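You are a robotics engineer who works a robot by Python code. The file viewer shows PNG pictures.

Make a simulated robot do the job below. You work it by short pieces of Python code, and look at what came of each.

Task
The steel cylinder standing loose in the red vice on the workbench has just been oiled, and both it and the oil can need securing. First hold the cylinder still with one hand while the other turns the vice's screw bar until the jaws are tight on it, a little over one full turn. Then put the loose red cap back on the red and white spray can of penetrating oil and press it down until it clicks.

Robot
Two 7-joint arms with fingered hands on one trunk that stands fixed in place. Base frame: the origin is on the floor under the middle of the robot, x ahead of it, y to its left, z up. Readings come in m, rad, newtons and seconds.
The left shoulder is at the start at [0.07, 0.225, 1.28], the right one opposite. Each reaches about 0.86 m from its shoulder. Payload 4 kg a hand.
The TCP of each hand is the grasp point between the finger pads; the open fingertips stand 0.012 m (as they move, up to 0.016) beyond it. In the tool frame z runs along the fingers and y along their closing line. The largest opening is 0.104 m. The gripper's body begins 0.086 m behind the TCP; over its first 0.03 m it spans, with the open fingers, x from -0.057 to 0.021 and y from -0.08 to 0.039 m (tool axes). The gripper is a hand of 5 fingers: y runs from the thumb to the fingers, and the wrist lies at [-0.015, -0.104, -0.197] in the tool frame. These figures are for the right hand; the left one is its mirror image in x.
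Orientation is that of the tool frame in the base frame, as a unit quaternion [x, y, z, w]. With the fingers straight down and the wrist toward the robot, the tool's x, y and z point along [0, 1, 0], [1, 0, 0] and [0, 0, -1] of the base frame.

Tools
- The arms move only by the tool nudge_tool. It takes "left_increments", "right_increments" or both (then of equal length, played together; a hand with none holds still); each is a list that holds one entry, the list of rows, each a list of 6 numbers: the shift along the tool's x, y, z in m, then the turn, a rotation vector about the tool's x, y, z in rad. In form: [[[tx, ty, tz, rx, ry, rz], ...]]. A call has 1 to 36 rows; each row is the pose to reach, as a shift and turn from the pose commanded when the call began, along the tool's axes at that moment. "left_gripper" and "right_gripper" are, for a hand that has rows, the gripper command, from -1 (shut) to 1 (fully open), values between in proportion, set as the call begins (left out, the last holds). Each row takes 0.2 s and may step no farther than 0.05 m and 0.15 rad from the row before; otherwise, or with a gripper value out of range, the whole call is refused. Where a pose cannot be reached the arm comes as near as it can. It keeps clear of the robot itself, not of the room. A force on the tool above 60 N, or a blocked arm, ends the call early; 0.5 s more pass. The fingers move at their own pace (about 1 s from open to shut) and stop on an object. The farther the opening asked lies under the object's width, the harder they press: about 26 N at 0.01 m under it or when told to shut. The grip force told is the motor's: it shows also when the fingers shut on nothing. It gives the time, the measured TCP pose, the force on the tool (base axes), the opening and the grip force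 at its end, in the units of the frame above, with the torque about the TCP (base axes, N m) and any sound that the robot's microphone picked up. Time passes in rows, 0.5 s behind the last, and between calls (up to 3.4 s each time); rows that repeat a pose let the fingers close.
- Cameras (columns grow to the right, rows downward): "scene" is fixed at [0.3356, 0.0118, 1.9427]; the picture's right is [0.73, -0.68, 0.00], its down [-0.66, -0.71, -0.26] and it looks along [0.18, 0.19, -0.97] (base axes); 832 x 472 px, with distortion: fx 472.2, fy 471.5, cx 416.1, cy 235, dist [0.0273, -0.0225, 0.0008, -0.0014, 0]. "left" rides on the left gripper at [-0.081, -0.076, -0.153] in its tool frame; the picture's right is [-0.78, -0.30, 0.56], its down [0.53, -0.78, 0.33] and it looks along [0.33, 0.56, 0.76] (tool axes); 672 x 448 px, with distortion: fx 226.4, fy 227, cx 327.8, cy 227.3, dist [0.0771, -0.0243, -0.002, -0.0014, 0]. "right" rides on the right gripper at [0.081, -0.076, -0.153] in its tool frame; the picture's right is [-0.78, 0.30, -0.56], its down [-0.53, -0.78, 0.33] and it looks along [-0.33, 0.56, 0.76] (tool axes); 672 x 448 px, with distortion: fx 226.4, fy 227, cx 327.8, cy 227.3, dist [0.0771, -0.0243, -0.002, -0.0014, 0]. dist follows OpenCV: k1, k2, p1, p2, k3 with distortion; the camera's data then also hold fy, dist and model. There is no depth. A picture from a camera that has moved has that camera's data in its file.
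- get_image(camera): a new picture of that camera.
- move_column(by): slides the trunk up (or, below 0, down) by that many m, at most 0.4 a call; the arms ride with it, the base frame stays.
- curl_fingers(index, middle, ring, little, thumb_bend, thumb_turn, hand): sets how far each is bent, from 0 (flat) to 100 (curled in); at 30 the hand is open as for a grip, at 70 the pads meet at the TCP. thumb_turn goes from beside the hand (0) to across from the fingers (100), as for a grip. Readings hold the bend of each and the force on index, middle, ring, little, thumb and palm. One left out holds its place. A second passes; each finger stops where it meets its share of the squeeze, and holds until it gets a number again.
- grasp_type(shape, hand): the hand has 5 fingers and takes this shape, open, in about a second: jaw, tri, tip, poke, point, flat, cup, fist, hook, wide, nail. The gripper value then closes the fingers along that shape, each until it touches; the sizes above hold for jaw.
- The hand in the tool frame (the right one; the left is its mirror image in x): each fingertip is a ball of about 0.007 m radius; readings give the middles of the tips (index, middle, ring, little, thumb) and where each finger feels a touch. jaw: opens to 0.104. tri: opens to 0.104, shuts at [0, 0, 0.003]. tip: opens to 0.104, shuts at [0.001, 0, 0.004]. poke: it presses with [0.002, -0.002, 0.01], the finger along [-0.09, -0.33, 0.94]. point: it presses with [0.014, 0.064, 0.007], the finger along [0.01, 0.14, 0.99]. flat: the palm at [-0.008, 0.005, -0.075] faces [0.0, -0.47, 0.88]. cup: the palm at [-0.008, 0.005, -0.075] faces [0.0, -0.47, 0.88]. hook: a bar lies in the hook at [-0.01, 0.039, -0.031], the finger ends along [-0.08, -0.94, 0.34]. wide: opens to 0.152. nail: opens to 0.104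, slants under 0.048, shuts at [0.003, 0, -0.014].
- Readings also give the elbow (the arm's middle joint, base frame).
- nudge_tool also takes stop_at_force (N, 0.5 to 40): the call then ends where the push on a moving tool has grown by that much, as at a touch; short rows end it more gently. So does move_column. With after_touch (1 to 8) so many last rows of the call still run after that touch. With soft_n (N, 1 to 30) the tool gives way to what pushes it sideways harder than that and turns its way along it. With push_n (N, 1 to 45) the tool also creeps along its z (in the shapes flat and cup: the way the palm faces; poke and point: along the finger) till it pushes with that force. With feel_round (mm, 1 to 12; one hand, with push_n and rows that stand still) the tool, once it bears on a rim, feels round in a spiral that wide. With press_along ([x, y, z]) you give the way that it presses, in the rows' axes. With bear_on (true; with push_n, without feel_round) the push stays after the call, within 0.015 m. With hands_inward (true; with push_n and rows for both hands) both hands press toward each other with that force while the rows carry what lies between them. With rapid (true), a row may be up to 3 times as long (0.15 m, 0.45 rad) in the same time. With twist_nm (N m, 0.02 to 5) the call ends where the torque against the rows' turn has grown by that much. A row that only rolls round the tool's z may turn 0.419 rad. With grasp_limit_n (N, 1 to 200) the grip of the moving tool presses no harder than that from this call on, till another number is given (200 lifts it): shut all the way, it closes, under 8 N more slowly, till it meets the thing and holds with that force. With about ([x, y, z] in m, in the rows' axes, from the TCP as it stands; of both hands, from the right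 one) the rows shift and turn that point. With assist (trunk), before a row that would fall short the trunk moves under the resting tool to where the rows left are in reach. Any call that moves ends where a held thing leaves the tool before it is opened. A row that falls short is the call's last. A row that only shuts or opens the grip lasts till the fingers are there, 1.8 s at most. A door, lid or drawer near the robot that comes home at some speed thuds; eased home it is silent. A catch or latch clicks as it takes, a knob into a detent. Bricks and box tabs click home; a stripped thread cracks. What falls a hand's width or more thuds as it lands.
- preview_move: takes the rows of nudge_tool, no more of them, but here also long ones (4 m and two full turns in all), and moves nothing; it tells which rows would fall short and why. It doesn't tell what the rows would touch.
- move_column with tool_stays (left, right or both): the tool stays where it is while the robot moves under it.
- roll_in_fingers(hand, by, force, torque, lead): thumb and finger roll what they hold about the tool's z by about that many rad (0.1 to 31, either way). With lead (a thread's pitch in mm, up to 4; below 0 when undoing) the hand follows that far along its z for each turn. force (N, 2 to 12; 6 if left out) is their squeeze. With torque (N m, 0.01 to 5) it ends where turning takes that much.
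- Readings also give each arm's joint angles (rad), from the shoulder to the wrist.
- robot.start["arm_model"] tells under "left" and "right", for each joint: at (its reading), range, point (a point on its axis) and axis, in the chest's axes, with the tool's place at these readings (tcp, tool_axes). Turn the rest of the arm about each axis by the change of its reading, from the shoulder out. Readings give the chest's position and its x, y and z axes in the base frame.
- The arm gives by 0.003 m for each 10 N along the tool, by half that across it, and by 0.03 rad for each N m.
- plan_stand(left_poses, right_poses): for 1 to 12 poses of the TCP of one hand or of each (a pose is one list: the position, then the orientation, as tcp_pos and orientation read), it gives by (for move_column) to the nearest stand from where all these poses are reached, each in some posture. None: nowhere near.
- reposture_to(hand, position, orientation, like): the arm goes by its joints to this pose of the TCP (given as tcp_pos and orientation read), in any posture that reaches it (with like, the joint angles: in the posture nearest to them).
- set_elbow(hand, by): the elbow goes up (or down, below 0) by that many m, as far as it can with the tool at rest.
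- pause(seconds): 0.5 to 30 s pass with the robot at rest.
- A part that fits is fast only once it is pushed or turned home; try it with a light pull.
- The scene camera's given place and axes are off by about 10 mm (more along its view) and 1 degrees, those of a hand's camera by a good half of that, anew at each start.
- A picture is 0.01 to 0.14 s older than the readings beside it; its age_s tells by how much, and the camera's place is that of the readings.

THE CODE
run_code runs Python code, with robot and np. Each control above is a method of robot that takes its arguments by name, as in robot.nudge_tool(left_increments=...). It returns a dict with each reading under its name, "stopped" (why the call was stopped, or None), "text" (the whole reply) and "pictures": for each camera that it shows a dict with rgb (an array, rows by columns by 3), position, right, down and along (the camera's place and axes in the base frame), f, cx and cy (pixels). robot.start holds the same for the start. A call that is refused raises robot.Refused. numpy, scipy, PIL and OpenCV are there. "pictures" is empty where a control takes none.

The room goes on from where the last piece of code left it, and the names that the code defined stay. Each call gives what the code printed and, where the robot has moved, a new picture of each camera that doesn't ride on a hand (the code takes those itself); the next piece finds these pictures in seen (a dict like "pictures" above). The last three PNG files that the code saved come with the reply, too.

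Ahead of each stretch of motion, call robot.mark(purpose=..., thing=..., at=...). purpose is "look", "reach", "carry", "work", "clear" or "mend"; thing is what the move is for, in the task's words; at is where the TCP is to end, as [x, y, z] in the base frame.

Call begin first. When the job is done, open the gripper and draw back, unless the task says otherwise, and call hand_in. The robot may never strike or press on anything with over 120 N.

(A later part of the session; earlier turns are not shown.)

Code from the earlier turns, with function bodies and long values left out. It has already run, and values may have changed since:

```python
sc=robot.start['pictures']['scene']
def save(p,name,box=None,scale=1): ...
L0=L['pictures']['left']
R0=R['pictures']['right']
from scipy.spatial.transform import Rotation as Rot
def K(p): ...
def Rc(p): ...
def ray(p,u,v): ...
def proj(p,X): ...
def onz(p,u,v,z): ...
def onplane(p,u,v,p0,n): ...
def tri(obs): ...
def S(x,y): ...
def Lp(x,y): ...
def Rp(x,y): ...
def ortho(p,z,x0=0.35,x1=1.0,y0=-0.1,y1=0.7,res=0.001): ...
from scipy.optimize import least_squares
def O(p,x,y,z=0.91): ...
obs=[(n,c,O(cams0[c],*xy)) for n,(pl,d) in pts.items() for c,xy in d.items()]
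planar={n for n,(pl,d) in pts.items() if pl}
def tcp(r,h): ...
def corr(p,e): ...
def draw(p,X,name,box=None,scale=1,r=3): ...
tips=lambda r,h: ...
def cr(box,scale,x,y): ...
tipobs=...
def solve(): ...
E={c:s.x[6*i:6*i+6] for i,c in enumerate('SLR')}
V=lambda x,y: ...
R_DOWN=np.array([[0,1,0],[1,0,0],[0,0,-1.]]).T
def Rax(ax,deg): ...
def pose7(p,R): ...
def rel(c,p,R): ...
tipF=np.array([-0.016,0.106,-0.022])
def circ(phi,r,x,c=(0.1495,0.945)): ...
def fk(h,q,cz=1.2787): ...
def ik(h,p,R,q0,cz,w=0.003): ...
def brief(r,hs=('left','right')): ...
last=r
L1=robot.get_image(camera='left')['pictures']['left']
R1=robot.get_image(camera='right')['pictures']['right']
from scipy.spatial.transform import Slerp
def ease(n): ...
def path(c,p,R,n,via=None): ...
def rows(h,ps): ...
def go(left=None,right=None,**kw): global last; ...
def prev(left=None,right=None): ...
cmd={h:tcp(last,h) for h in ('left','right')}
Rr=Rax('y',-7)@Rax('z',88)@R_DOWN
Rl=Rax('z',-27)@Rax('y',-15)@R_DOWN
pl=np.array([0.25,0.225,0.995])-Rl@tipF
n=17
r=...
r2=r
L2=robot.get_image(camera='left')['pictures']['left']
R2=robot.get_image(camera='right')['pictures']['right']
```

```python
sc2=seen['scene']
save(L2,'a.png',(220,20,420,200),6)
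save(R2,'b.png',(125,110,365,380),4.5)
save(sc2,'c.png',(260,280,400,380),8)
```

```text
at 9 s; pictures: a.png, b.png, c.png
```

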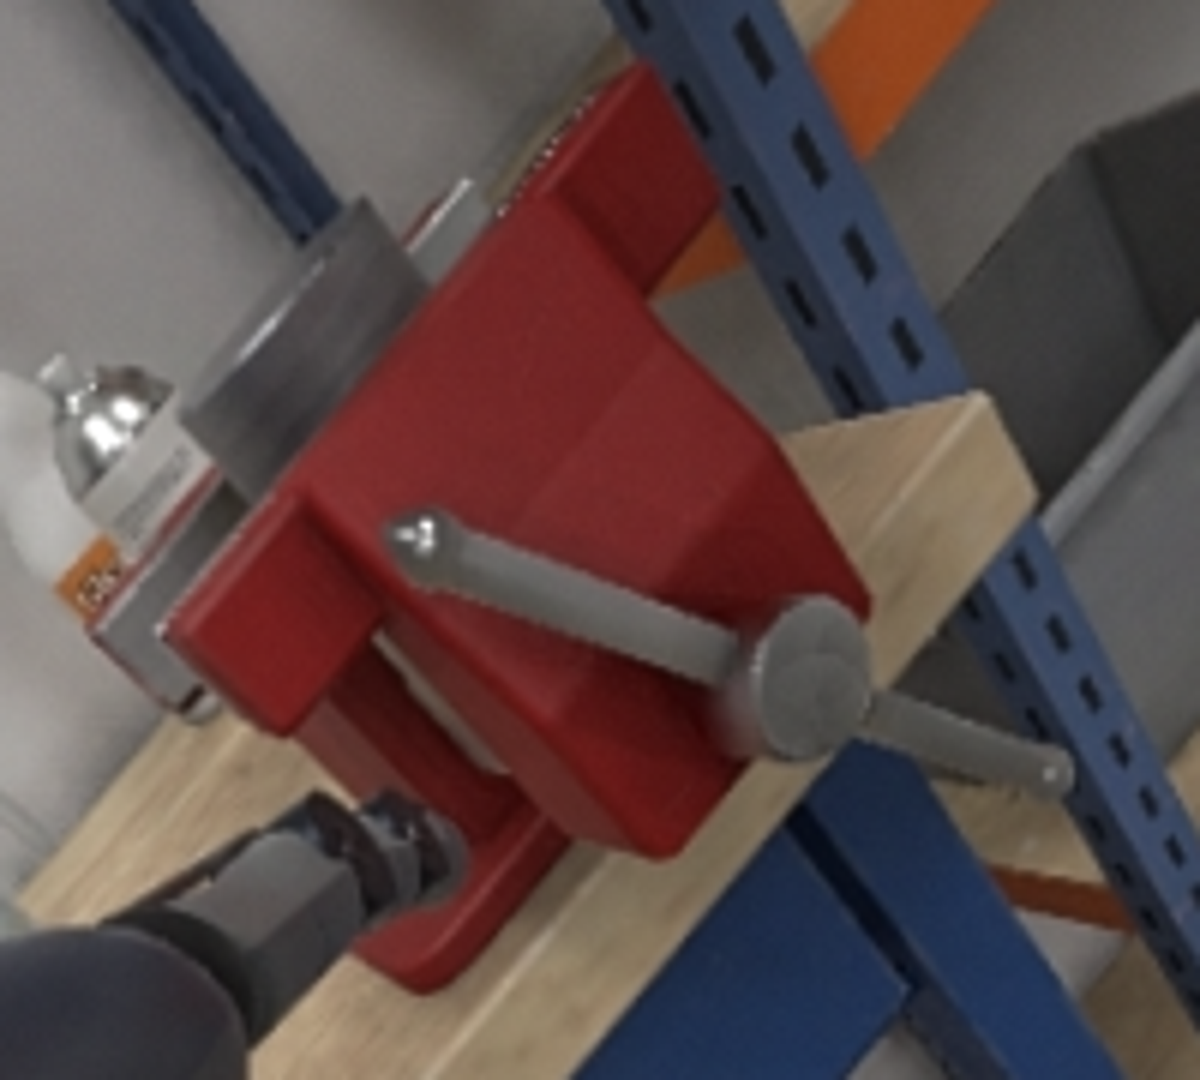

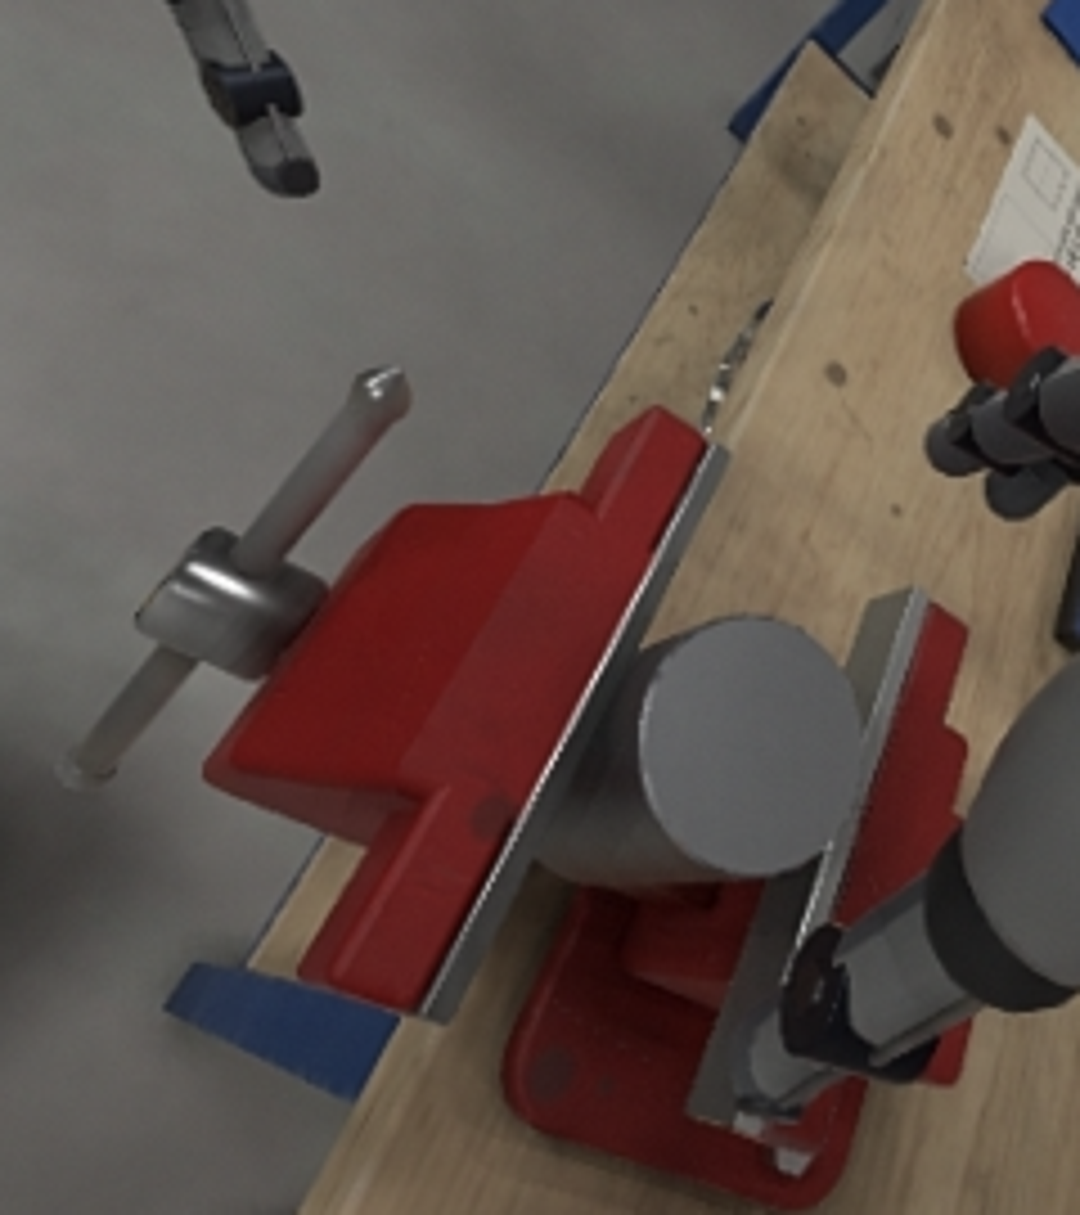

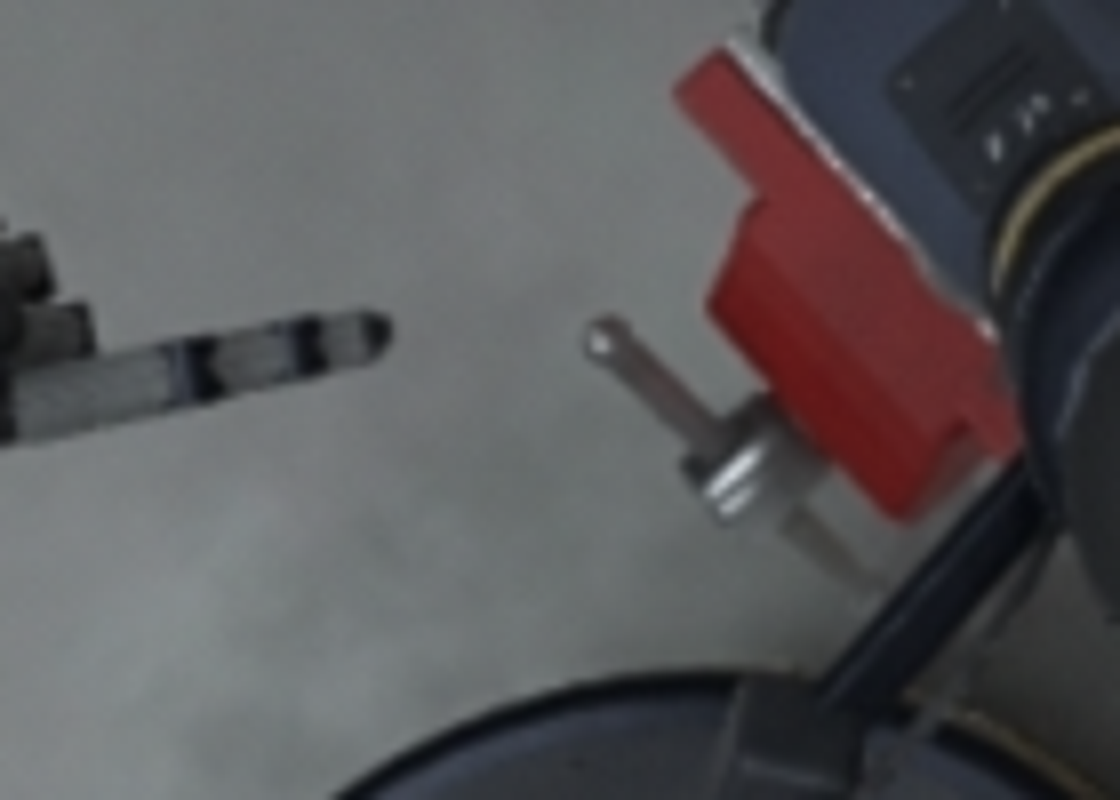

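```python
cams={'S':(sc,'S'),'L':(L0,'L'),'R':(R0,'R'),'L2':(L2,'L'),'R2':(R2,'R')}
A2=lambda x,y: cr((220,20),6,x,y); B2=lambda x,y: cr((125,110),4.5,x,y); C2=lambda x,y: cr((260,280),8,x,y)
F2=lambda x,y: cr((0,0),2,x,y)
obs2=[o for o in obs if o[0] not in('jawf','jawe','jawc','jawd')]+[
('barT','L2',A2(428,549)),('barT','R2',B2(381,397)),('barT','S',C2(607,342)),
('barB','L2',A2(1047,770)),('barB','R2',B2(86,765)),('barB','S',C2(868,588)),
('B','R2',B2(835,374)),('C','R2',B2(897,510)),('G','R2',F2(721,807)),('cardc','R2',B2(964,267)),
('tcorner','L2',A2(982,391)),('tcorner','R2',F2(369,834)),('tcorner','S',F2(886,711)),
('mL','L2',A2(172,634)),('mL','R2',B2(655,408)),('mL','S',V(194,330)),
('noz','R2',F2(949,792)),('noz','L2',A2(48,366)),
('hubf','L2',A2(815,678)),
]
ltip=tips(r2,'left')[0]
tipobs2=tipobs+[('R2',ltip,B2(279,165)),('S',ltip,C2(362,337)),('L2',ltip,A2(425,858))]
def solve2(obs,tipobs,planar):
    names=sorted({o[0] for o in obs if sum(q[0]==o[0] for q in obs)>1}); obs=[o for o in obs if o[0] in names]
    X0=np.array([tri([(corr(cams[c][0],E[cams[c][1]]),*uv) for n2,c,uv in obs if n2==n])[0] for n in names])
    hk=[c for c in cams if cams[c][1]!='S']; nh=len(hk)
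    def getc(x):
        cs={}
        for c,(p,k) in cams.items():
            e=x[6*'SLR'.index(k):][:6].copy()
            if k!='S': e=e+x[19+6*hk.index(c):][:6]
            cs[c]=corr(p,e)
        return cs
    def f(x):
        cs=getc(x); X=x[19+6*nh:].reshape(-1,3); r=[]
        for n,c,uv in obs: r+=list((proj(cs[c],X[names.index(n)])[0]-uv)/(0.4 if n in planar else 0.7))
        for c,P,uv in tipobs: r+=list((proj(cs[c],P)[0]-uv)/1.0)
        for n in planar:
            if n in names: r.append((X[names.index(n),2]-x[18])/0.0003)
        r+=list(x[0:6]/np.array([.006,.006,.012,.01,.01,.01]))
        r+=list(x[6:12]/np.array([.003,.003,.005,.006,.006,.006]))
        r+=list(x[12:18]/np.array([.003,.003,.005,.006,.006,.006]))
        r+=list(x[19:19+6*nh]/np.tile([.0007]*3+[.002]*3,nh))
        return np.array(r)
    s=least_squares(f,np.r_[E['S'],E['L'],E['R'],0.903,np.zeros(6*nh),X0.ravel()],loss='soft_l1',x_scale=0.01)
    cs=getc(s.x); X=dict(zip(names,s.x[19+6*nh:].reshape(-1,3)))
    for n,c,uv in obs:
        e=proj(cs[c],X[n])[0]-uv
        if np.abs(e).max()>1: print('res',n,c,e)
    for c,P,uv in tipobs:
        e=proj(cs[c],P)[0]-uv
        if np.abs(e).max()>1: print('tipres',c,e)
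    return s,cs,X
np.set_printoptions(precision=4,suppress=True,linewidth=160)
s,cs,X=solve2(obs2,tipobs2,planar); print(s.cost,s.x[:18].reshape(3,6),s.x[18])
E={c:s.x[6*i:6*i+6] for i,c in enumerate('SLR')}; ZT=s.x[18]
for n in X: print(n,X[n])
mid=(X['barT']+X['barB'])/2; d=X['barT']-X['barB']; print('mid',mid,'len',np.linalg.norm(d),'phi',np.degrees(np.arctan2(-d[1],d[2])))
print('hub face',onplane(cs['L2'],*A2(815,678),mid-[0.013,0,0],np.array([1,0,0])))
rimR=[B2(*xy) for xy in [(756,617),(700,632),(660,670),(641,735),(652,795),(690,850),(750,876),(810,865),(850,815),(863,740),(845,678),(805,631)]]
rimS=[V(*xy) for xy in [(550,255),(640,292),(674,381),(640,470),(550,508),(462,470),(426,381),(462,292)]]
def fc(x):
    return np.array([np.linalg.norm(onz(cs[c],*uv,x[2])[:2]-x[:2])-x[3] for c,L_ in (('R2',rimR),('S',rimS)) for uv in L_]+[np.linalg.norm(tri([(cs['L2'],*A2(270,308)),(dict(cs['L2'],position=np.array([x[0],x[1],2.]),right=np.array([1.,0,0]),down=np.array([0,-1.,0]),along=np.array([0,0,-1.])),327.8,227.3)])[0][2]-x[2])*0.5])
c=least_squares(fc,[0.39,0.15,1.045,0.029]); print('cyl',c.x,np.abs(c.fun).max())
for n,xy in dict(movIn1=(729,453),movIn2=(444,1024),fixIn1=(912,588),fixIn2=(735,1120),bodyTL=(408,507),bodyTR=(228,762)).items():
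    print(n,[onz(cs['R2'],*B2(*xy),z) for z in (X['mL'][2],0.985)])
```

```text
res mL L2 [ 1.0478 -0.1692]
13.560931209756244 [[ 0.0024 -0.0026  0.0114  0.0143 -0.0028  0.0057]
 [-0.0009  0.0011  0.0098 -0.002  -0.0002 -0.0036]
 [ 0.0026  0.0012  0.0018 -0.0105 -0.0095 -0.0001]] 0.8990405931355285
A [0.8115 0.2914 0.8991]
B [0.4303 0.3746 0.899 ]
C [0.4855 0.3327 0.8991]
D [0.702  0.4864 0.899 ]
E [0.8697 0.1051 0.899 ]
F [0.9548 0.0235 0.899 ]
G [0.6837 0.0604 0.899 ]
H [0.6384 0.4853 0.8991]
I [0.6702 0.6185 0.899 ]
J [0.9893 0.5619 0.899 ]
K [0.8017 0.4082 0.899 ]
barB [0.2859 0.1135 0.8827]
barT [0.2866 0.1882 1.0117]
blue [0.6652 0.33   0.9115]
boltL [0.519  0.2175 0.9203]
boltR [0.5186 0.0832 0.9178]
cap [0.5103 0.459  0.9474]
cardc [0.4744 0.49   0.8991]
mL [0.3372 0.2205 1.0248]
noz [0.7455 0.1216 1.0621]
tcorner [0.4014 0.0018 0.8985]
mid [0.2862 0.1508 0.9472] len 0.14913322029330178 phi -30.06770972151077
hub face [0.2732 0.1512 0.9481]
cyl [0.3909 0.1504 1.0419 0.0295] 0.0012042609698052244
movIn1 [array([0.3592, 0.2215, 1.0248]), array([0.3723, 0.2476, 0.985 ])]
movIn2 [array([0.3589, 0.0801, 1.0248]), array([0.372 , 0.0811, 0.985 ])]
fixIn1 [array([0.4273, 0.2203, 1.0248]), array([0.4526, 0.2463, 0.985 ])]
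fixIn2 [array([0.4271, 0.0811, 1.0248]), array([0.4524, 0.0823, 0.985 ])]
bodyTL [array([0.3027, 0.164 , 1.0248]), array([0.3058, 0.1799, 0.985 ])]
bodyTR [array([0.3026, 0.1068, 1.0248]), array([0.3057, 0.1125, 0.985 ])]
at 9 s; pictures: none, as the robot has not moved
```

```python
pL,RL=tcp(r2,'left')
for n,a,b in (('DIP',B2(255,92),C2(308,345)),('PIP',F2(333,202),C2(195,368)),('MCP',F2(272,82),np.array([257.5,330.]))):
    P,e=tri([(cs['R2'],*a),(cs['S'],*b)]); print(n,P,e,'tool',RL.T@(P-pL),'dir',(ltip-P)/np.linalg.norm(ltip-P),np.linalg.norm(ltip-P))
print('TL',tri([(cs['L2'],*A2(552,720)),(cs['R2'],*B2(408,507)),(cs['S'],*V(228,545))]))
print('TR',tri([(cs['L2'],*A2(778,442)),(cs['R2'],*B2(228,762)),(cs['S'],*V(425,762))]))
print('BR',tri([(cs['L2'],*A2(871,610)),(cs['R2'],*B2(205,772))]))
print('BL',onplane(cs['L2'],*A2(672,853),[0.306,0,0],np.array([1,0,0])))
print('chamfer top L',tri([(cs['L2'],*A2(465,605)),(cs['R2'],*B2(562,492)),(cs['S'],*V(265,455))]))
print('chamfer top R',tri([(cs['L2'],*A2(672,335)),(cs['R2'],*B2(400,775))]))
print('top R',tri([(cs['L2'],*A2(545,195)),(cs['R2'],*B2(445,790))]))
```

```text
DIP [0.2324 0.2372 1.0083] [0.0005, 0.0005] tool [-0.0118  0.0895 -0.0401] dir [ 0.5627 -0.2847 -0.7761] 0.016786891433752605
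PIP [0.2103 0.2496 1.0155] [0.0005, 0.0005] tool [-0.0108  0.0668 -0.0536] dir [ 0.7655 -0.4169 -0.4902] 0.04125326865995575
MCP [0.1701 0.2737 1.0271] [0.0013, 0.0013] tool [-0.0075  0.0247 -0.0769] dir [ 0.8091 -0.4655 -0.3588] 0.08866377995592119
TL (array([0.3074, 0.1854, 0.9701]), [0.0005, 0.0007, 0.0006])
TR (array([0.3079, 0.1133, 0.9691]), [0.0002, 0.0018, 0.0019])
BR (array([0.3069, 0.1163, 0.9308]), [0.0001, 0.0001])
BL [0.306  0.1843 0.9319]
chamfer top L (array([0.3287, 0.1888, 0.9969]), [0.0126, 0.0102, 0.0025])
chamfer top R (array([0.3309, 0.1158, 0.9939]), [0.007, 0.007])
top R (array([0.3363, 0.1147, 1.024 ]), [0.0027, 0.0027])
at 9 s; pictures: none, as the robot has not moved
```

```python
from scipy.spatial import ConvexHull
tipT=np.array([-0.0118,0.0963,-0.0248]); fd=np.array([0.81,-0.465,-0.375]); fd/=np.linalg.norm(fd)
HUB=np.array([0.2862,0.1508,0.9475]); TH0=-30.; PITCH=0.0065
def bdir(th): a=np.radians(th); return np.array([0,-np.sin(a),np.cos(a)])
def tdir(th): a=np.radians(th); return np.array([0,-np.cos(a),-np.sin(a)])
def hub(th): return HUB+[PITCH*max(0,th-TH0)/360,0,0]
def tip_at(th,rc=0.059,s=0.016,d=0.0135):
    b=bdir(th); n=np.cross(b,fd); n/=np.linalg.norm(n); n*=np.sign(n@tdir(th))
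    return hub(th)+rc*b-d*n+s*fd
body=np.array([[x,y,z] for y in (0.114,0.186) for x,z in ((0.307,0.930),(0.307,0.971),(0.336,1.003),(0.336,1.025),(0.359,1.025),(0.359,0.905),(0.33,0.905))])
Hh=ConvexHull(body)
from scipy.optimize import minimize
def dbody(P):
    r=minimize(lambda q:1e4*np.sum((q-P)**2),body.mean(0),constraints={'type':'ineq','fun':lambda q:-(Hh.equations[:,:3]@q+Hh.equations[:,3])*100},method='SLSQP'); return np.linalg.norm(r.x-P)
def sfun(th):  # shallower where the tip passes the body's upper left corner
    return 0.017-0.006*np.exp(-((((th+45)+180)%360-180)/35)**2)
def rfun(th): return 0.058+0.003*np.exp(-((((th+45)+180)%360-180)/35)**2)
def TIP(th): return tip_at(th,rfun(th),sfun(th))
for th in range(-40,421,20):
    T=TIP(th); print(th,T,'clear',round(dbody(T-(hub(th)-HUB))-0.0075,4),'r',round(np.linalg.norm((T-HUB)[1:]),4))
```

```text
-40 [0.2971 0.1951 0.9814] clear 0.0089 r 0.0558
-20 [0.302  0.1769 0.9944] clear 0.0082 r 0.0537
0 [0.3062 0.1552 1.0002] clear 0.0075 r 0.0529
20 [0.3084 0.1336 0.9996] clear 0.0056 r 0.0549
40 [0.3091 0.114  0.9926] clear 0.0019 r 0.0582
60 [0.3092 0.0983 0.9798] clear 0.0087 r 0.0617
80 [0.3084 0.0879 0.9629] clear 0.0186 r 0.0648
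100 [0.3068 0.0836 0.9436] clear 0.023 r 0.0673
120 [0.3041 0.086  0.9238] clear 0.0217 r 0.069
140 [0.3011 0.0954 0.9053] clear 0.0223 r 0.0696
160 [0.2985 0.1113 0.891 ] clear 0.0278 r 0.069
180 [0.297  0.1312 0.8832] clear 0.0344 r 0.0672
200 [0.2963 0.1524 0.8829] clear 0.0353 r 0.0646
220 [0.2964 0.1719 0.8898] clear 0.0309 r 0.0615
240 [0.2971 0.1877 0.9025] clear 0.022 r 0.0581
260 [0.2982 0.1985 0.9196] clear 0.014 r 0.0553
280 [0.2992 0.2044 0.9397] clear 0.0153 r 0.0541
300 [0.3003 0.2044 0.9617] clear 0.0148 r 0.0554
320 [0.3034 0.1951 0.9814] clear 0.0089 r 0.0558
340 [0.3085 0.1769 0.9944] clear 0.0082 r 0.0537
360 [0.3127 0.1552 1.0002] clear 0.0075 r 0.0529
380 [0.3149 0.1336 0.9996] clear 0.0056 r 0.0549
400 [0.3156 0.114  0.9926] clear 0.0019 r 0.0582
420 [0.3157 0.0983 0.9798] clear 0.0087 r 0.0617
at 9 s; pictures: none, as the robot has not moved
```

```python
g=lambda th,c: np.exp(-((((th-c)+180)%360-180)/35)**2)
def sfun(th): return 0.016-0.005*g(th,-45)-0.004*g(th,35)
def rfun(th): return 0.059+0.002*g(th,-45)+0.002*g(th,35)
print([ (th,round(dbody(TIP(th)-(hub(th)-HUB))-0.0075,4)) for th in range(-50,100,10)])
Lpose=lambda th:(TIP(th)-Rl@tipT,Rl)
robot.mark(purpose='reach',thing="steel cylinder (right hand) and vice's screw bar (left hand)",at=[0.3905,0.1504,1.031])
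n=7
pg=np.array([0.3905,0.1504,1.031])
r=go(left=path(cmd['left'],Lpose(-38)[0],Rl,n),right=path(cmd['right'],pg,Rr,n,via=[[0.3905,0.1504,1.07]]),right_gripper=0.65)
brief(r)
if not r['stopped'] and np.linalg.norm(r['right_wrist_force'])<3:
    r=go(right=[cmd['right']]*2,right_gripper=-1,grasp_limit_n=16); brief(r,['right']); print(r['right_fingertips'])
L3=robot.get_image(camera='left')['pictures']['left']; R3=robot.get_image(camera='right')['pictures']['right']
save(L3,'a.png',(180,40,440,260),4.5)
save(R3,'b.png',(40,60,440,420),3)
```

```text
[(-50, np.float64(0.0116)), (-40, np.float64(0.009)), (-30, np.float64(0.0081)), (-20, np.float64(0.0091)), (-10, np.float64(0.0097)), (0, np.float64(0.0102)), (10, np.float64(0.0107)), (20, np.float64(0.0106)), (30, np.float64(0.0096)), (40, np.float64(0.0074)), (50, np.float64(0.0067)), (60, np.float64(0.0101)), (70, np.float64(0.0148)), (80, np.float64(0.0192)), (90, np.float64(0.0222))]
stopped: None t 10.8
left pos [0.2249, 0.2417, 0.9339] q [0.845, 0.518, 0.069, 0.111] F [0.2, -0.7, -0.2] T [-0.02, -0.04, 0.0] w 0.1434 gf 0.1
   bend [0.0, 100.0, 100.0, 100.0, 30.0, 97.0] ff [0.1, 0.0, 0.0, 0.0, 0.0, 0.0] joints [-0.953, 0.168, 0.236, 2.119, 1.218, -0.585, -1.208] elbow [-0.1826, 0.2841, 1.2252]
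right pos [0.3909, 0.1503, 1.0313] q [0.018, 0.998, 0.001, 0.061] F [-0.2, 0.2, 0.9] T [0.01, -0.01, 0.02] w 0.0869 gf 0.1
   bend [37.0, 37.0, 95.0, 96.0, 36.0, 98.0] ff [0.1, 0.1, 0.0, 0.0, 0.0, 0.0] joints [1.265, 0.134, -1.878, 1.684, -2.203, 0.654, -2.899] elbow [0.3815, -0.2478, 1.3258]
{"left joints allow a turn about the tool's z of": [4.887, -0.349], "right joints allow a turn about the tool's z of": [1.92, -0.175]}
stopped: None t 13.3
right pos [0.391, 0.1502, 1.0313] q [0.019, 0.998, 0.001, 0.06] F [0.2, 0.4, -0.4] T [0.06, 0.0, -0.03] w 0.0521 gf 16.4
   bend [49.0, 50.0, 99.0, 100.0, 50.0, 100.0] ff [7.8, 7.4, 0.0, 0.0, 15.3, 0.1] joints [1.264, 0.134, -1.876, 1.684, -2.204, 0.654, -2.897] elbow [0.3815, -0.2478, 1.3258]
{'left_mean force': [0.13, 0.13, 0.0], 'right_mean force': [-0.07, -0.05, -0.26], 'right_touch': [[0.0078, 0.0287, 0.0035], [-0.0073, 0.0292, 0.0039], None, None, [0.0004, -0.0303, 0.0032]], "right joints allow a turn about the tool's z of": [1.92, -0.175]}
[[0.0088, 0.034, 0.004], [-0.0085, 0.0327, 0.0043], [-0.025, -0.0064, -0.0616], [-0.0358, -0.0085, -0.0668], [0.0018, -0.0347, 0.0029]]
at 13 s; pictures: scene, a.png, b.png
```

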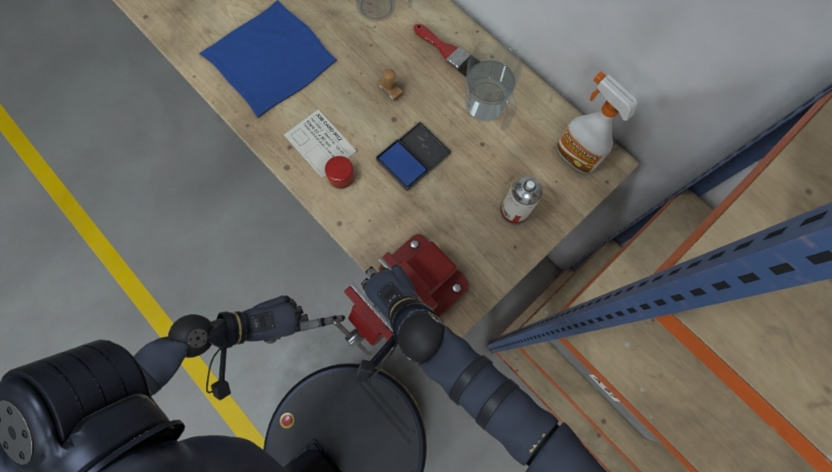

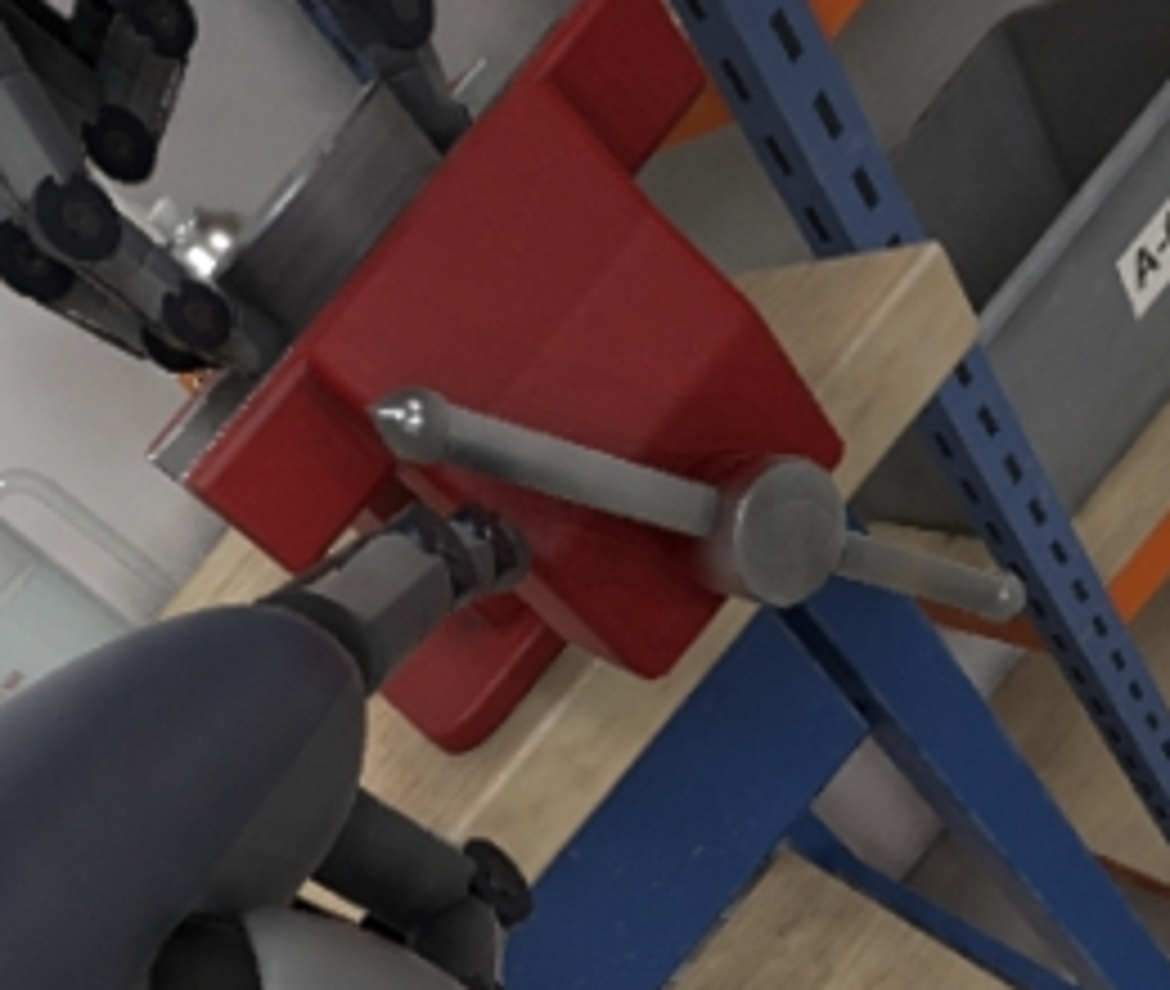

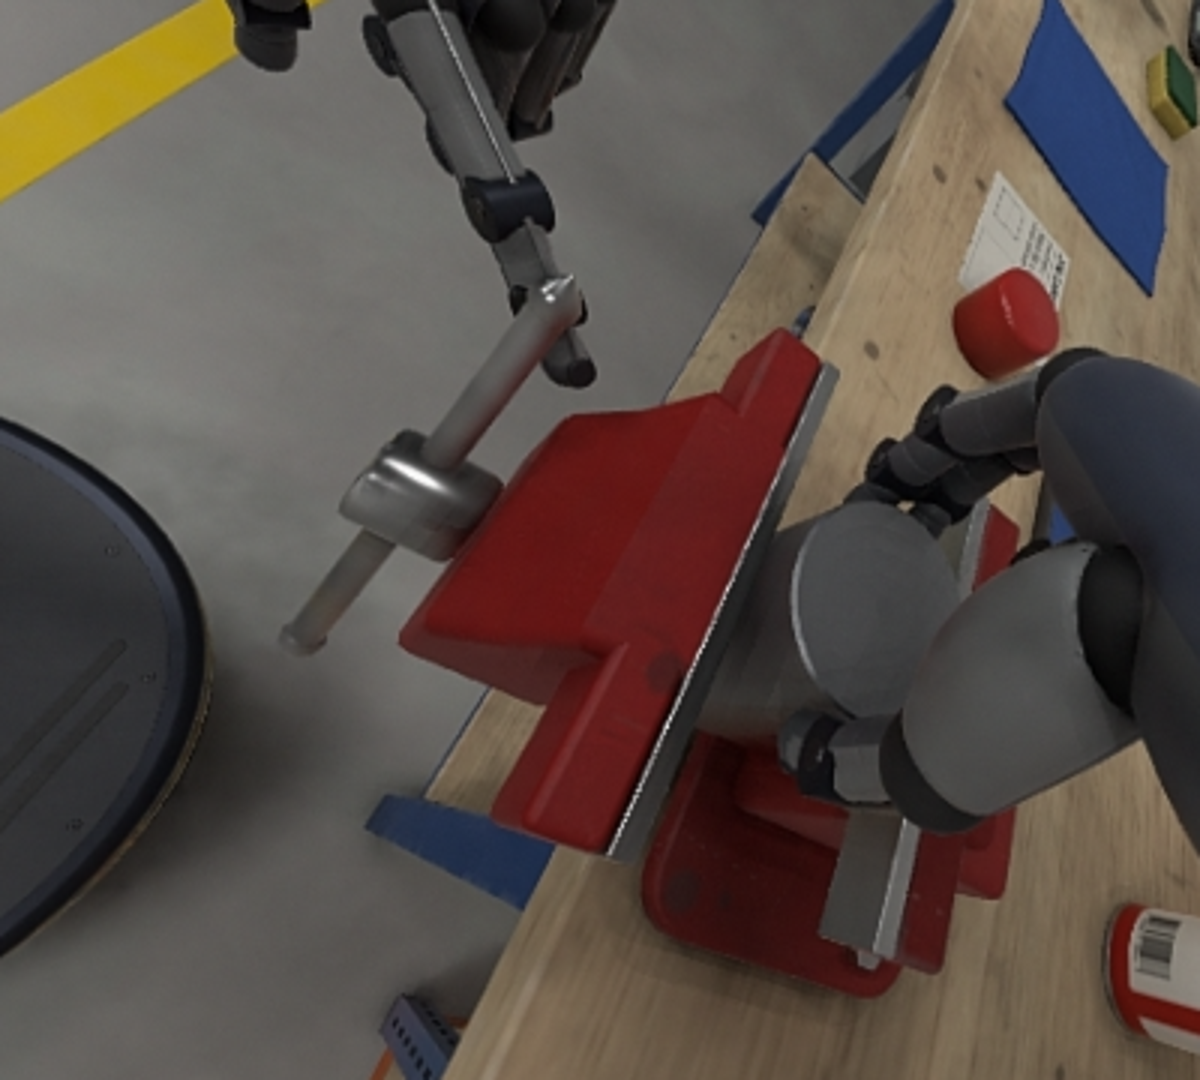

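```python
r3=last
R3c=corr(R3,E['R']); B3=lambda x,y: cr((40,60),3,x,y)
save(R3,'a.png',(220,160,400,400),5)
Xs=[]
for x in (0.360,0.426):
    Xs+=[[x,y,1.025] for y in np.linspace(0.0805,0.2205,15)]
Xs+=[[0.391+0.03*np.cos(a),0.1506+0.03*np.sin(a),1.042] for a in np.linspace(0,2*np.pi,24)]
draw(R3c,np.array(Xs),'b.png',(220,160,400,400),5,2)
draw(cs['S'],np.array(Xs),'c.png',(320,250,440,370),8,2)
```

```text
at 13 s; pictures: a.png, b.png, c.png
```

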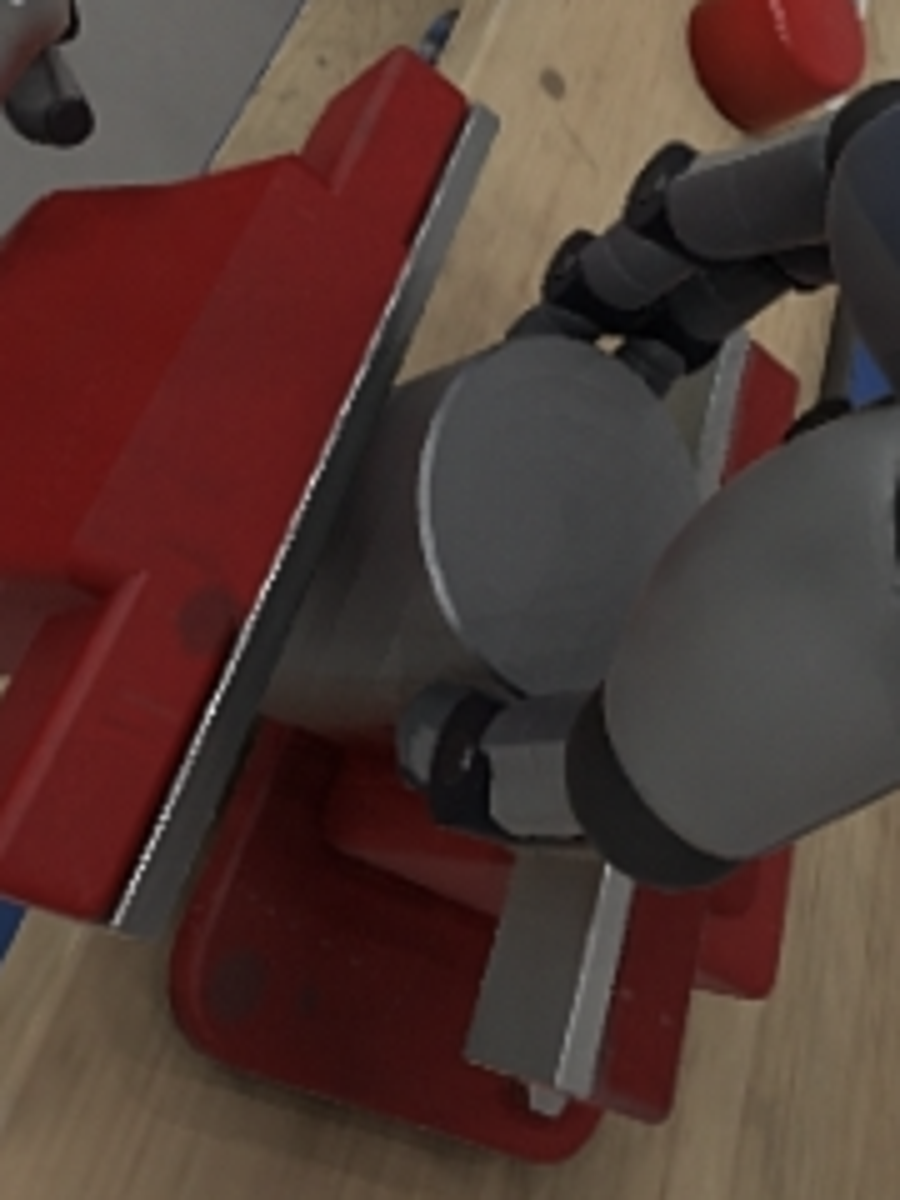

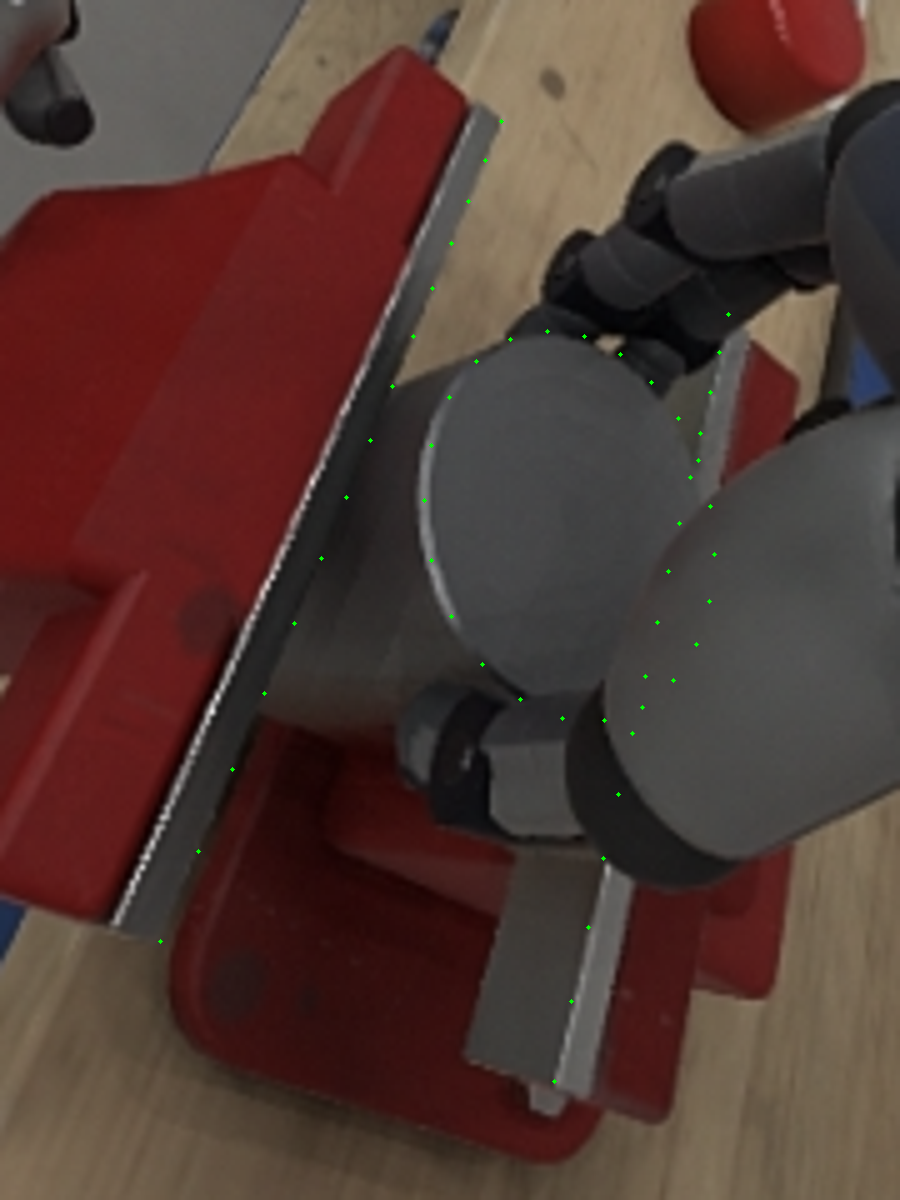

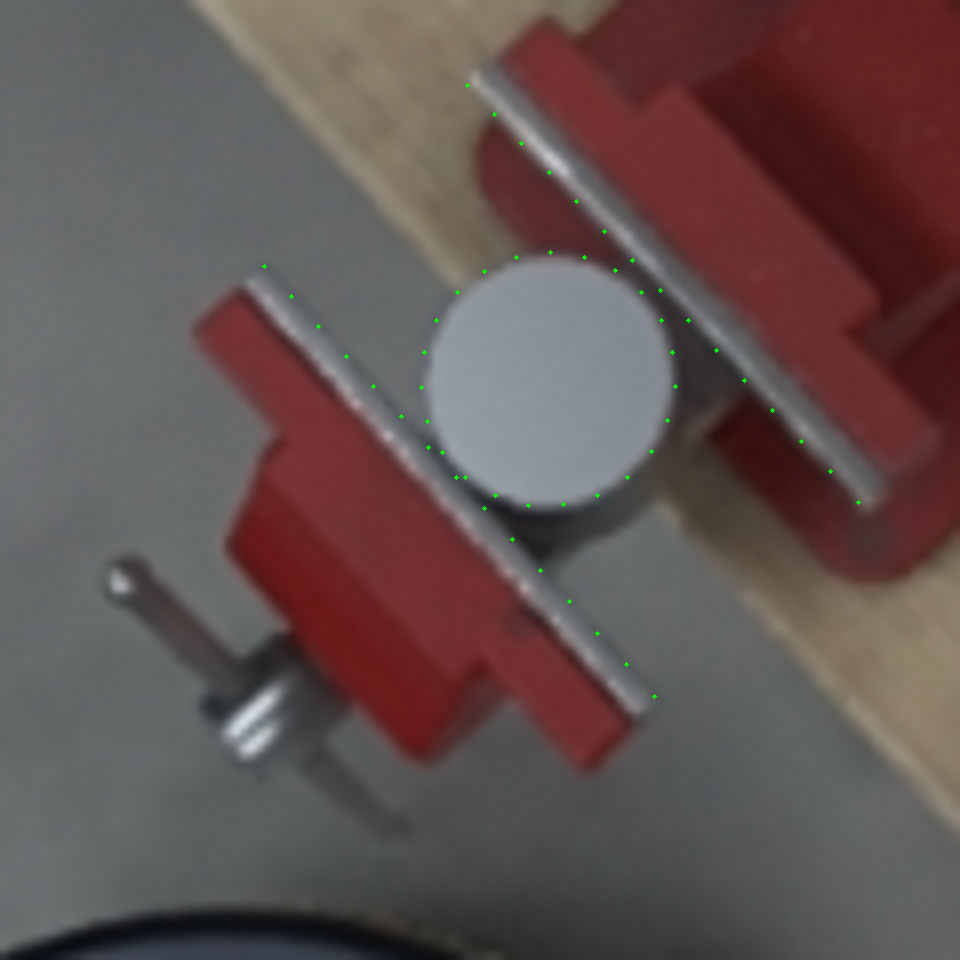

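```python
PITCH=0.006
Rshift=lambda th: max(0,PITCH*(th-TH0)/360-0.002)
Rpose=lambda th:(pg+[Rshift(th),0,0],Rr)
ths=[-34,-29,-22,-13,-2]+list(range(10,143,12))+[150]
robot.mark(purpose='work',thing="vice's screw bar",at=list(map(float,Lpose(150)[0])))
r=go(left=[Lpose(t) for t in ths],right=[Rpose(t) for t in ths]); brief(r); print(r['left_fingertips'][0])
def look(n1='a.png',n2='b.png'):
    global Lx,Rx
    Lx=robot.get_image(camera='left')['pictures']['left']; Rx=robot.get_image(camera='right')['pictures']['right']
    save(Lx,n1,(160,20,460,280),3.5); save(Rx,n2,(40,60,440,420),2.7)
look()
```

```text
stopped: None t 17.4
left pos [0.2258, 0.1513, 0.8466] q [0.846, 0.517, 0.068, 0.111] F [0.9, -1.8, 0.3] T [0.08, -0.05, -0.13] w 0.141 gf 1.2
   bend [2.0, 100.0, 100.0, 100.0, 30.0, 97.0] ff [2.6, 0.1, 0.0, 0.0, 0.1, 0.0] joints [-0.778, 0.335, -0.262, 1.84, 0.609, -0.119, -0.604] elbow [-0.1351, 0.3281, 1.1975]
right pos [0.3933, 0.1504, 1.0306] q [0.02, 0.998, 0.002, 0.06] F [3.7, 0.9, 0.7] T [-0.02, 0.0, -0.08] w 0.0519 gf 16.1
   bend [50.0, 50.0, 100.0, 100.0, 50.0, 100.0] ff [8.0, 8.9, 0.0, 0.0, 15.2, 0.1] joints [1.265, 0.133, -1.876, 1.679, -2.201, 0.653, -2.901] elbow [0.3811, -0.2489, 1.3243]
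{'left_touch': [[-0.0052, 0.0837, -0.0281], None, None, None, None], 'right_touch': [[0.0079, 0.0294, 0.0041], [-0.0071, 0.0291, 0.0022], None, None, [-0.0006, -0.03, 0.0029]], "left joints allow a turn about the tool's z of": [5.061, -0.524], "right joints allow a turn about the tool's z of": [2.094, -0.175]}
[-0.0098, 0.0932, -0.0218]
at 18 s; pictures: scene, a.png, b.png
```

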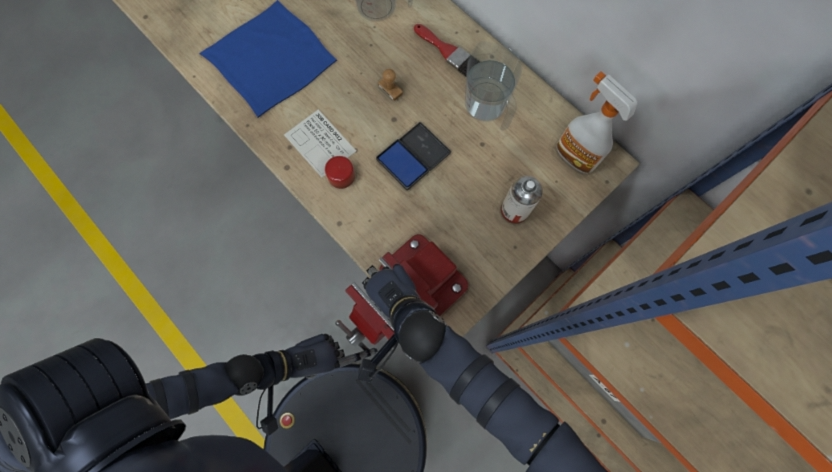

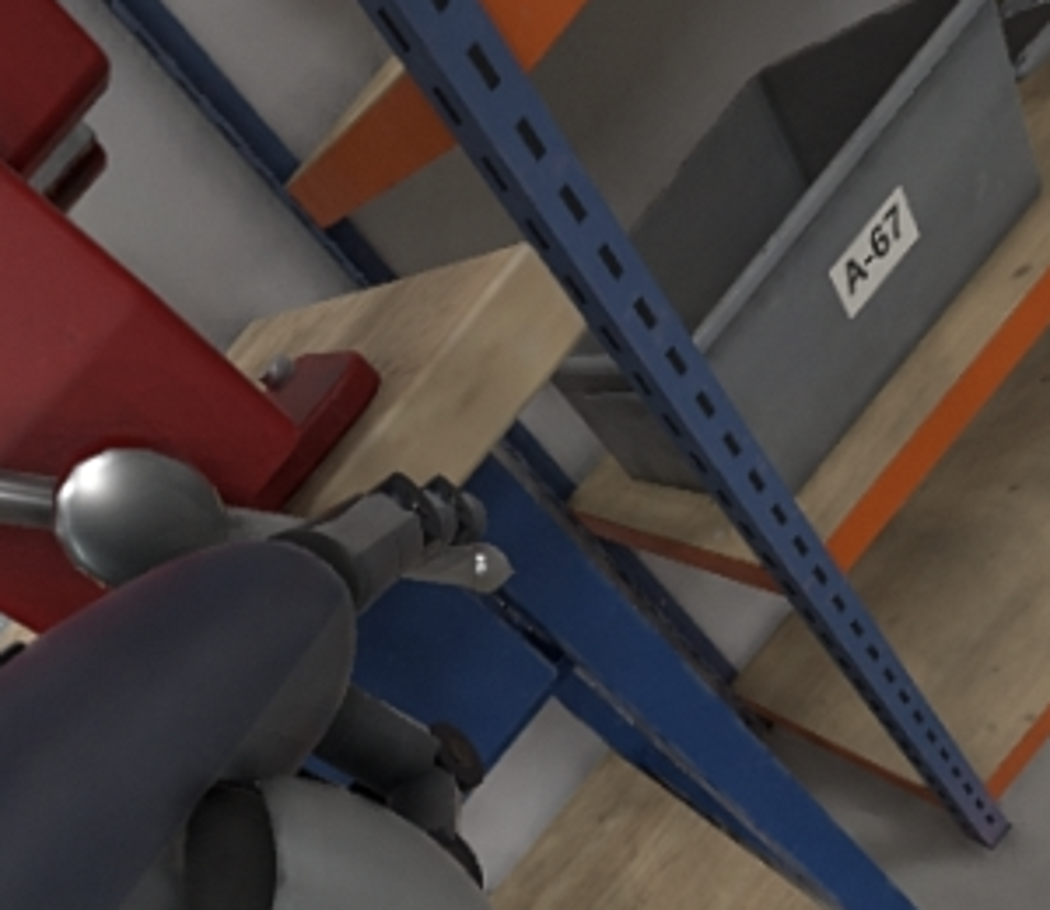

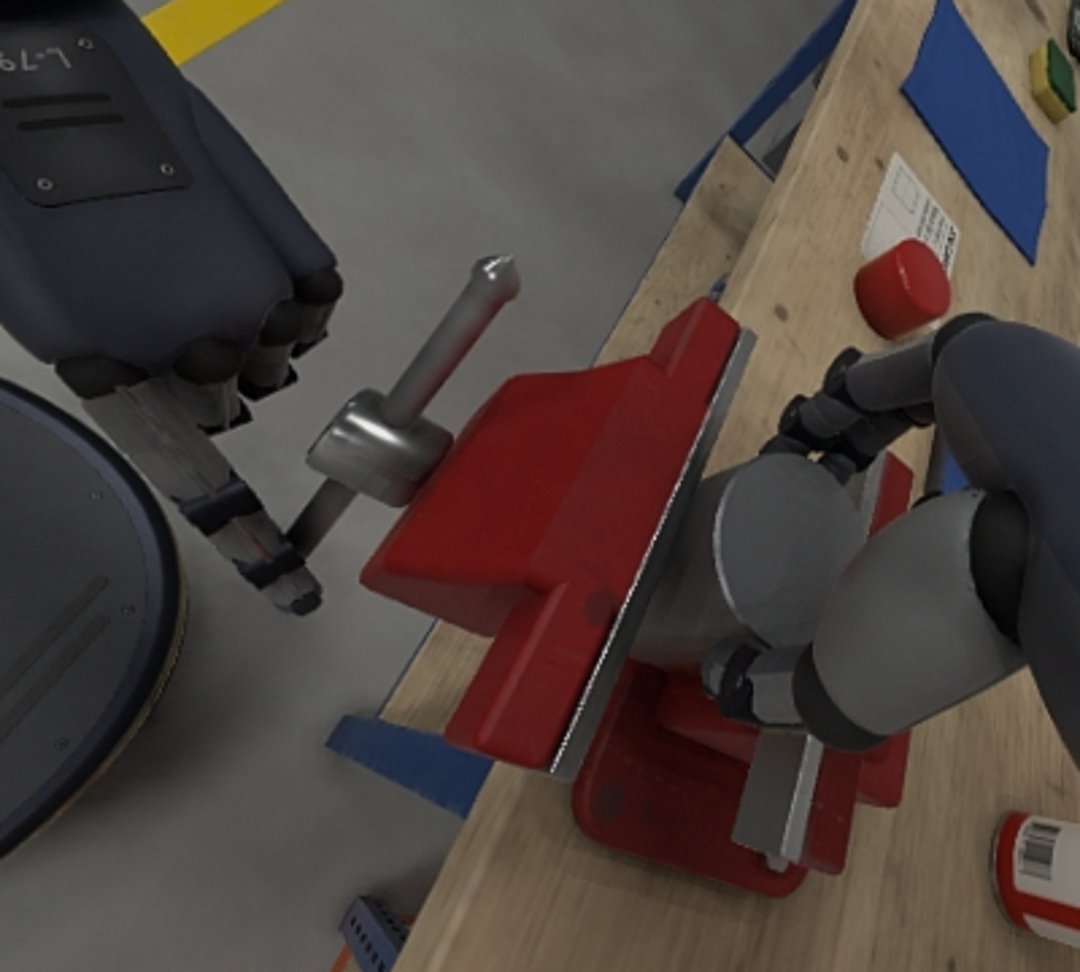

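```python
Bx=lambda x,y: cr((40,60),2.7,x,y)
Rxc=corr(Rx,E['R'])
print('jaw now',onz(Rxc,*Bx(757,333),1.025),onz(Rxc,*Bx(572,780),1.025),'before',onz(R3c,*B3(838,369),1.025),onz(R3c,*B3(632,862),1.025))
print('fixed',onz(Rxc,*Bx(783,853),1.025),'before',onz(R3c,*B3(872,952),1.025))
def sfun(th): return 0.016-0.004*g(th,-45)-0.004*g(th,35)+0.005*np.exp(-((th-235)/55)**2)
print([ (th,round(float(dbody(TIP(th)-(hub(th)-HUB)))-0.0075,4)) for th in range(150,440,15)])
Rshift=lambda th: float(np.interp(th,[150,175,340,400],[0.001,0.0026,0.005,0.0055]))
ths=[156,166]+list(range(178,323,12))+[330]
robot.mark(purpose='work',thing="vice's screw bar",at=list(map(float,Lpose(330)[0])))
r=go(left=[Lpose(t) for t in ths],right=[Rpose(t) for t in ths]); brief(r); print(r['left_fingertips'][0])
look()
```

```text
jaw now [0.3604 0.2222 1.025 ] [0.3604 0.0807 1.025 ] before [0.3588 0.221  1.025 ] [0.3591 0.0807 1.025 ]
fixed [0.4255 0.081  1.025 ] before [0.4263 0.0798 1.025 ]
[(150, 0.0252), (165, 0.0306), (180, 0.0348), (195, 0.0356), (210, 0.0333), (225, 0.0282), (240, 0.021), (255, 0.0143), (270, 0.012), (285, 0.0144), (300, 0.0133), (315, 0.0085), (330, 0.0071), (345, 0.0089), (360, 0.01), (375, 0.0107), (390, 0.0096), (405, 0.0064), (420, 0.0101), (435, 0.0172)]
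stopped: None t 21.4
left pos [0.2354, 0.2359, 0.9406] q [0.845, 0.519, 0.068, 0.111] F [-0.2, 0.1, 0.2] T [0.01, 0.03, -0.01] w 0.1412 gf 0.0
   bend [0.0, 100.0, 100.0, 100.0, 30.0, 97.0] ff [0.0, 0.1, 0.0, 0.0, 0.1, 0.0] joints [-0.983, 0.574, -0.016, 2.15, 0.749, -0.225, -0.483] elbow [-0.1503, 0.407, 1.2575]
right pos [0.3961, 0.1507, 1.0306] q [0.019, 0.998, 0.001, 0.061] F [2.0, 0.2, 1.2] T [-0.01, -0.04, 0.01] w 0.0512 gf 16.0
   bend [50.0, 50.0, 100.0, 100.0, 50.0, 100.0] ff [8.8, 8.3, 0.1, 0.0, 15.4, 0.1] joints [1.272, 0.133, -1.878, 1.672, -2.182, 0.646, -2.916] elbow [0.3817, -0.2499, 1.3242]
{'right_touch': [[0.0079, 0.0293, 0.004], [-0.0079, 0.0294, 0.0047], None, None, [0.0005, -0.0299, 0.0035]], "left joints allow a turn about the tool's z of": [0.698, -0.698], "right joints allow a turn about the tool's z of": [2.094, 0.0]}
[-0.0101, 0.0956, -0.0228]
at 21 s; pictures: scene, a.png, b.png
```

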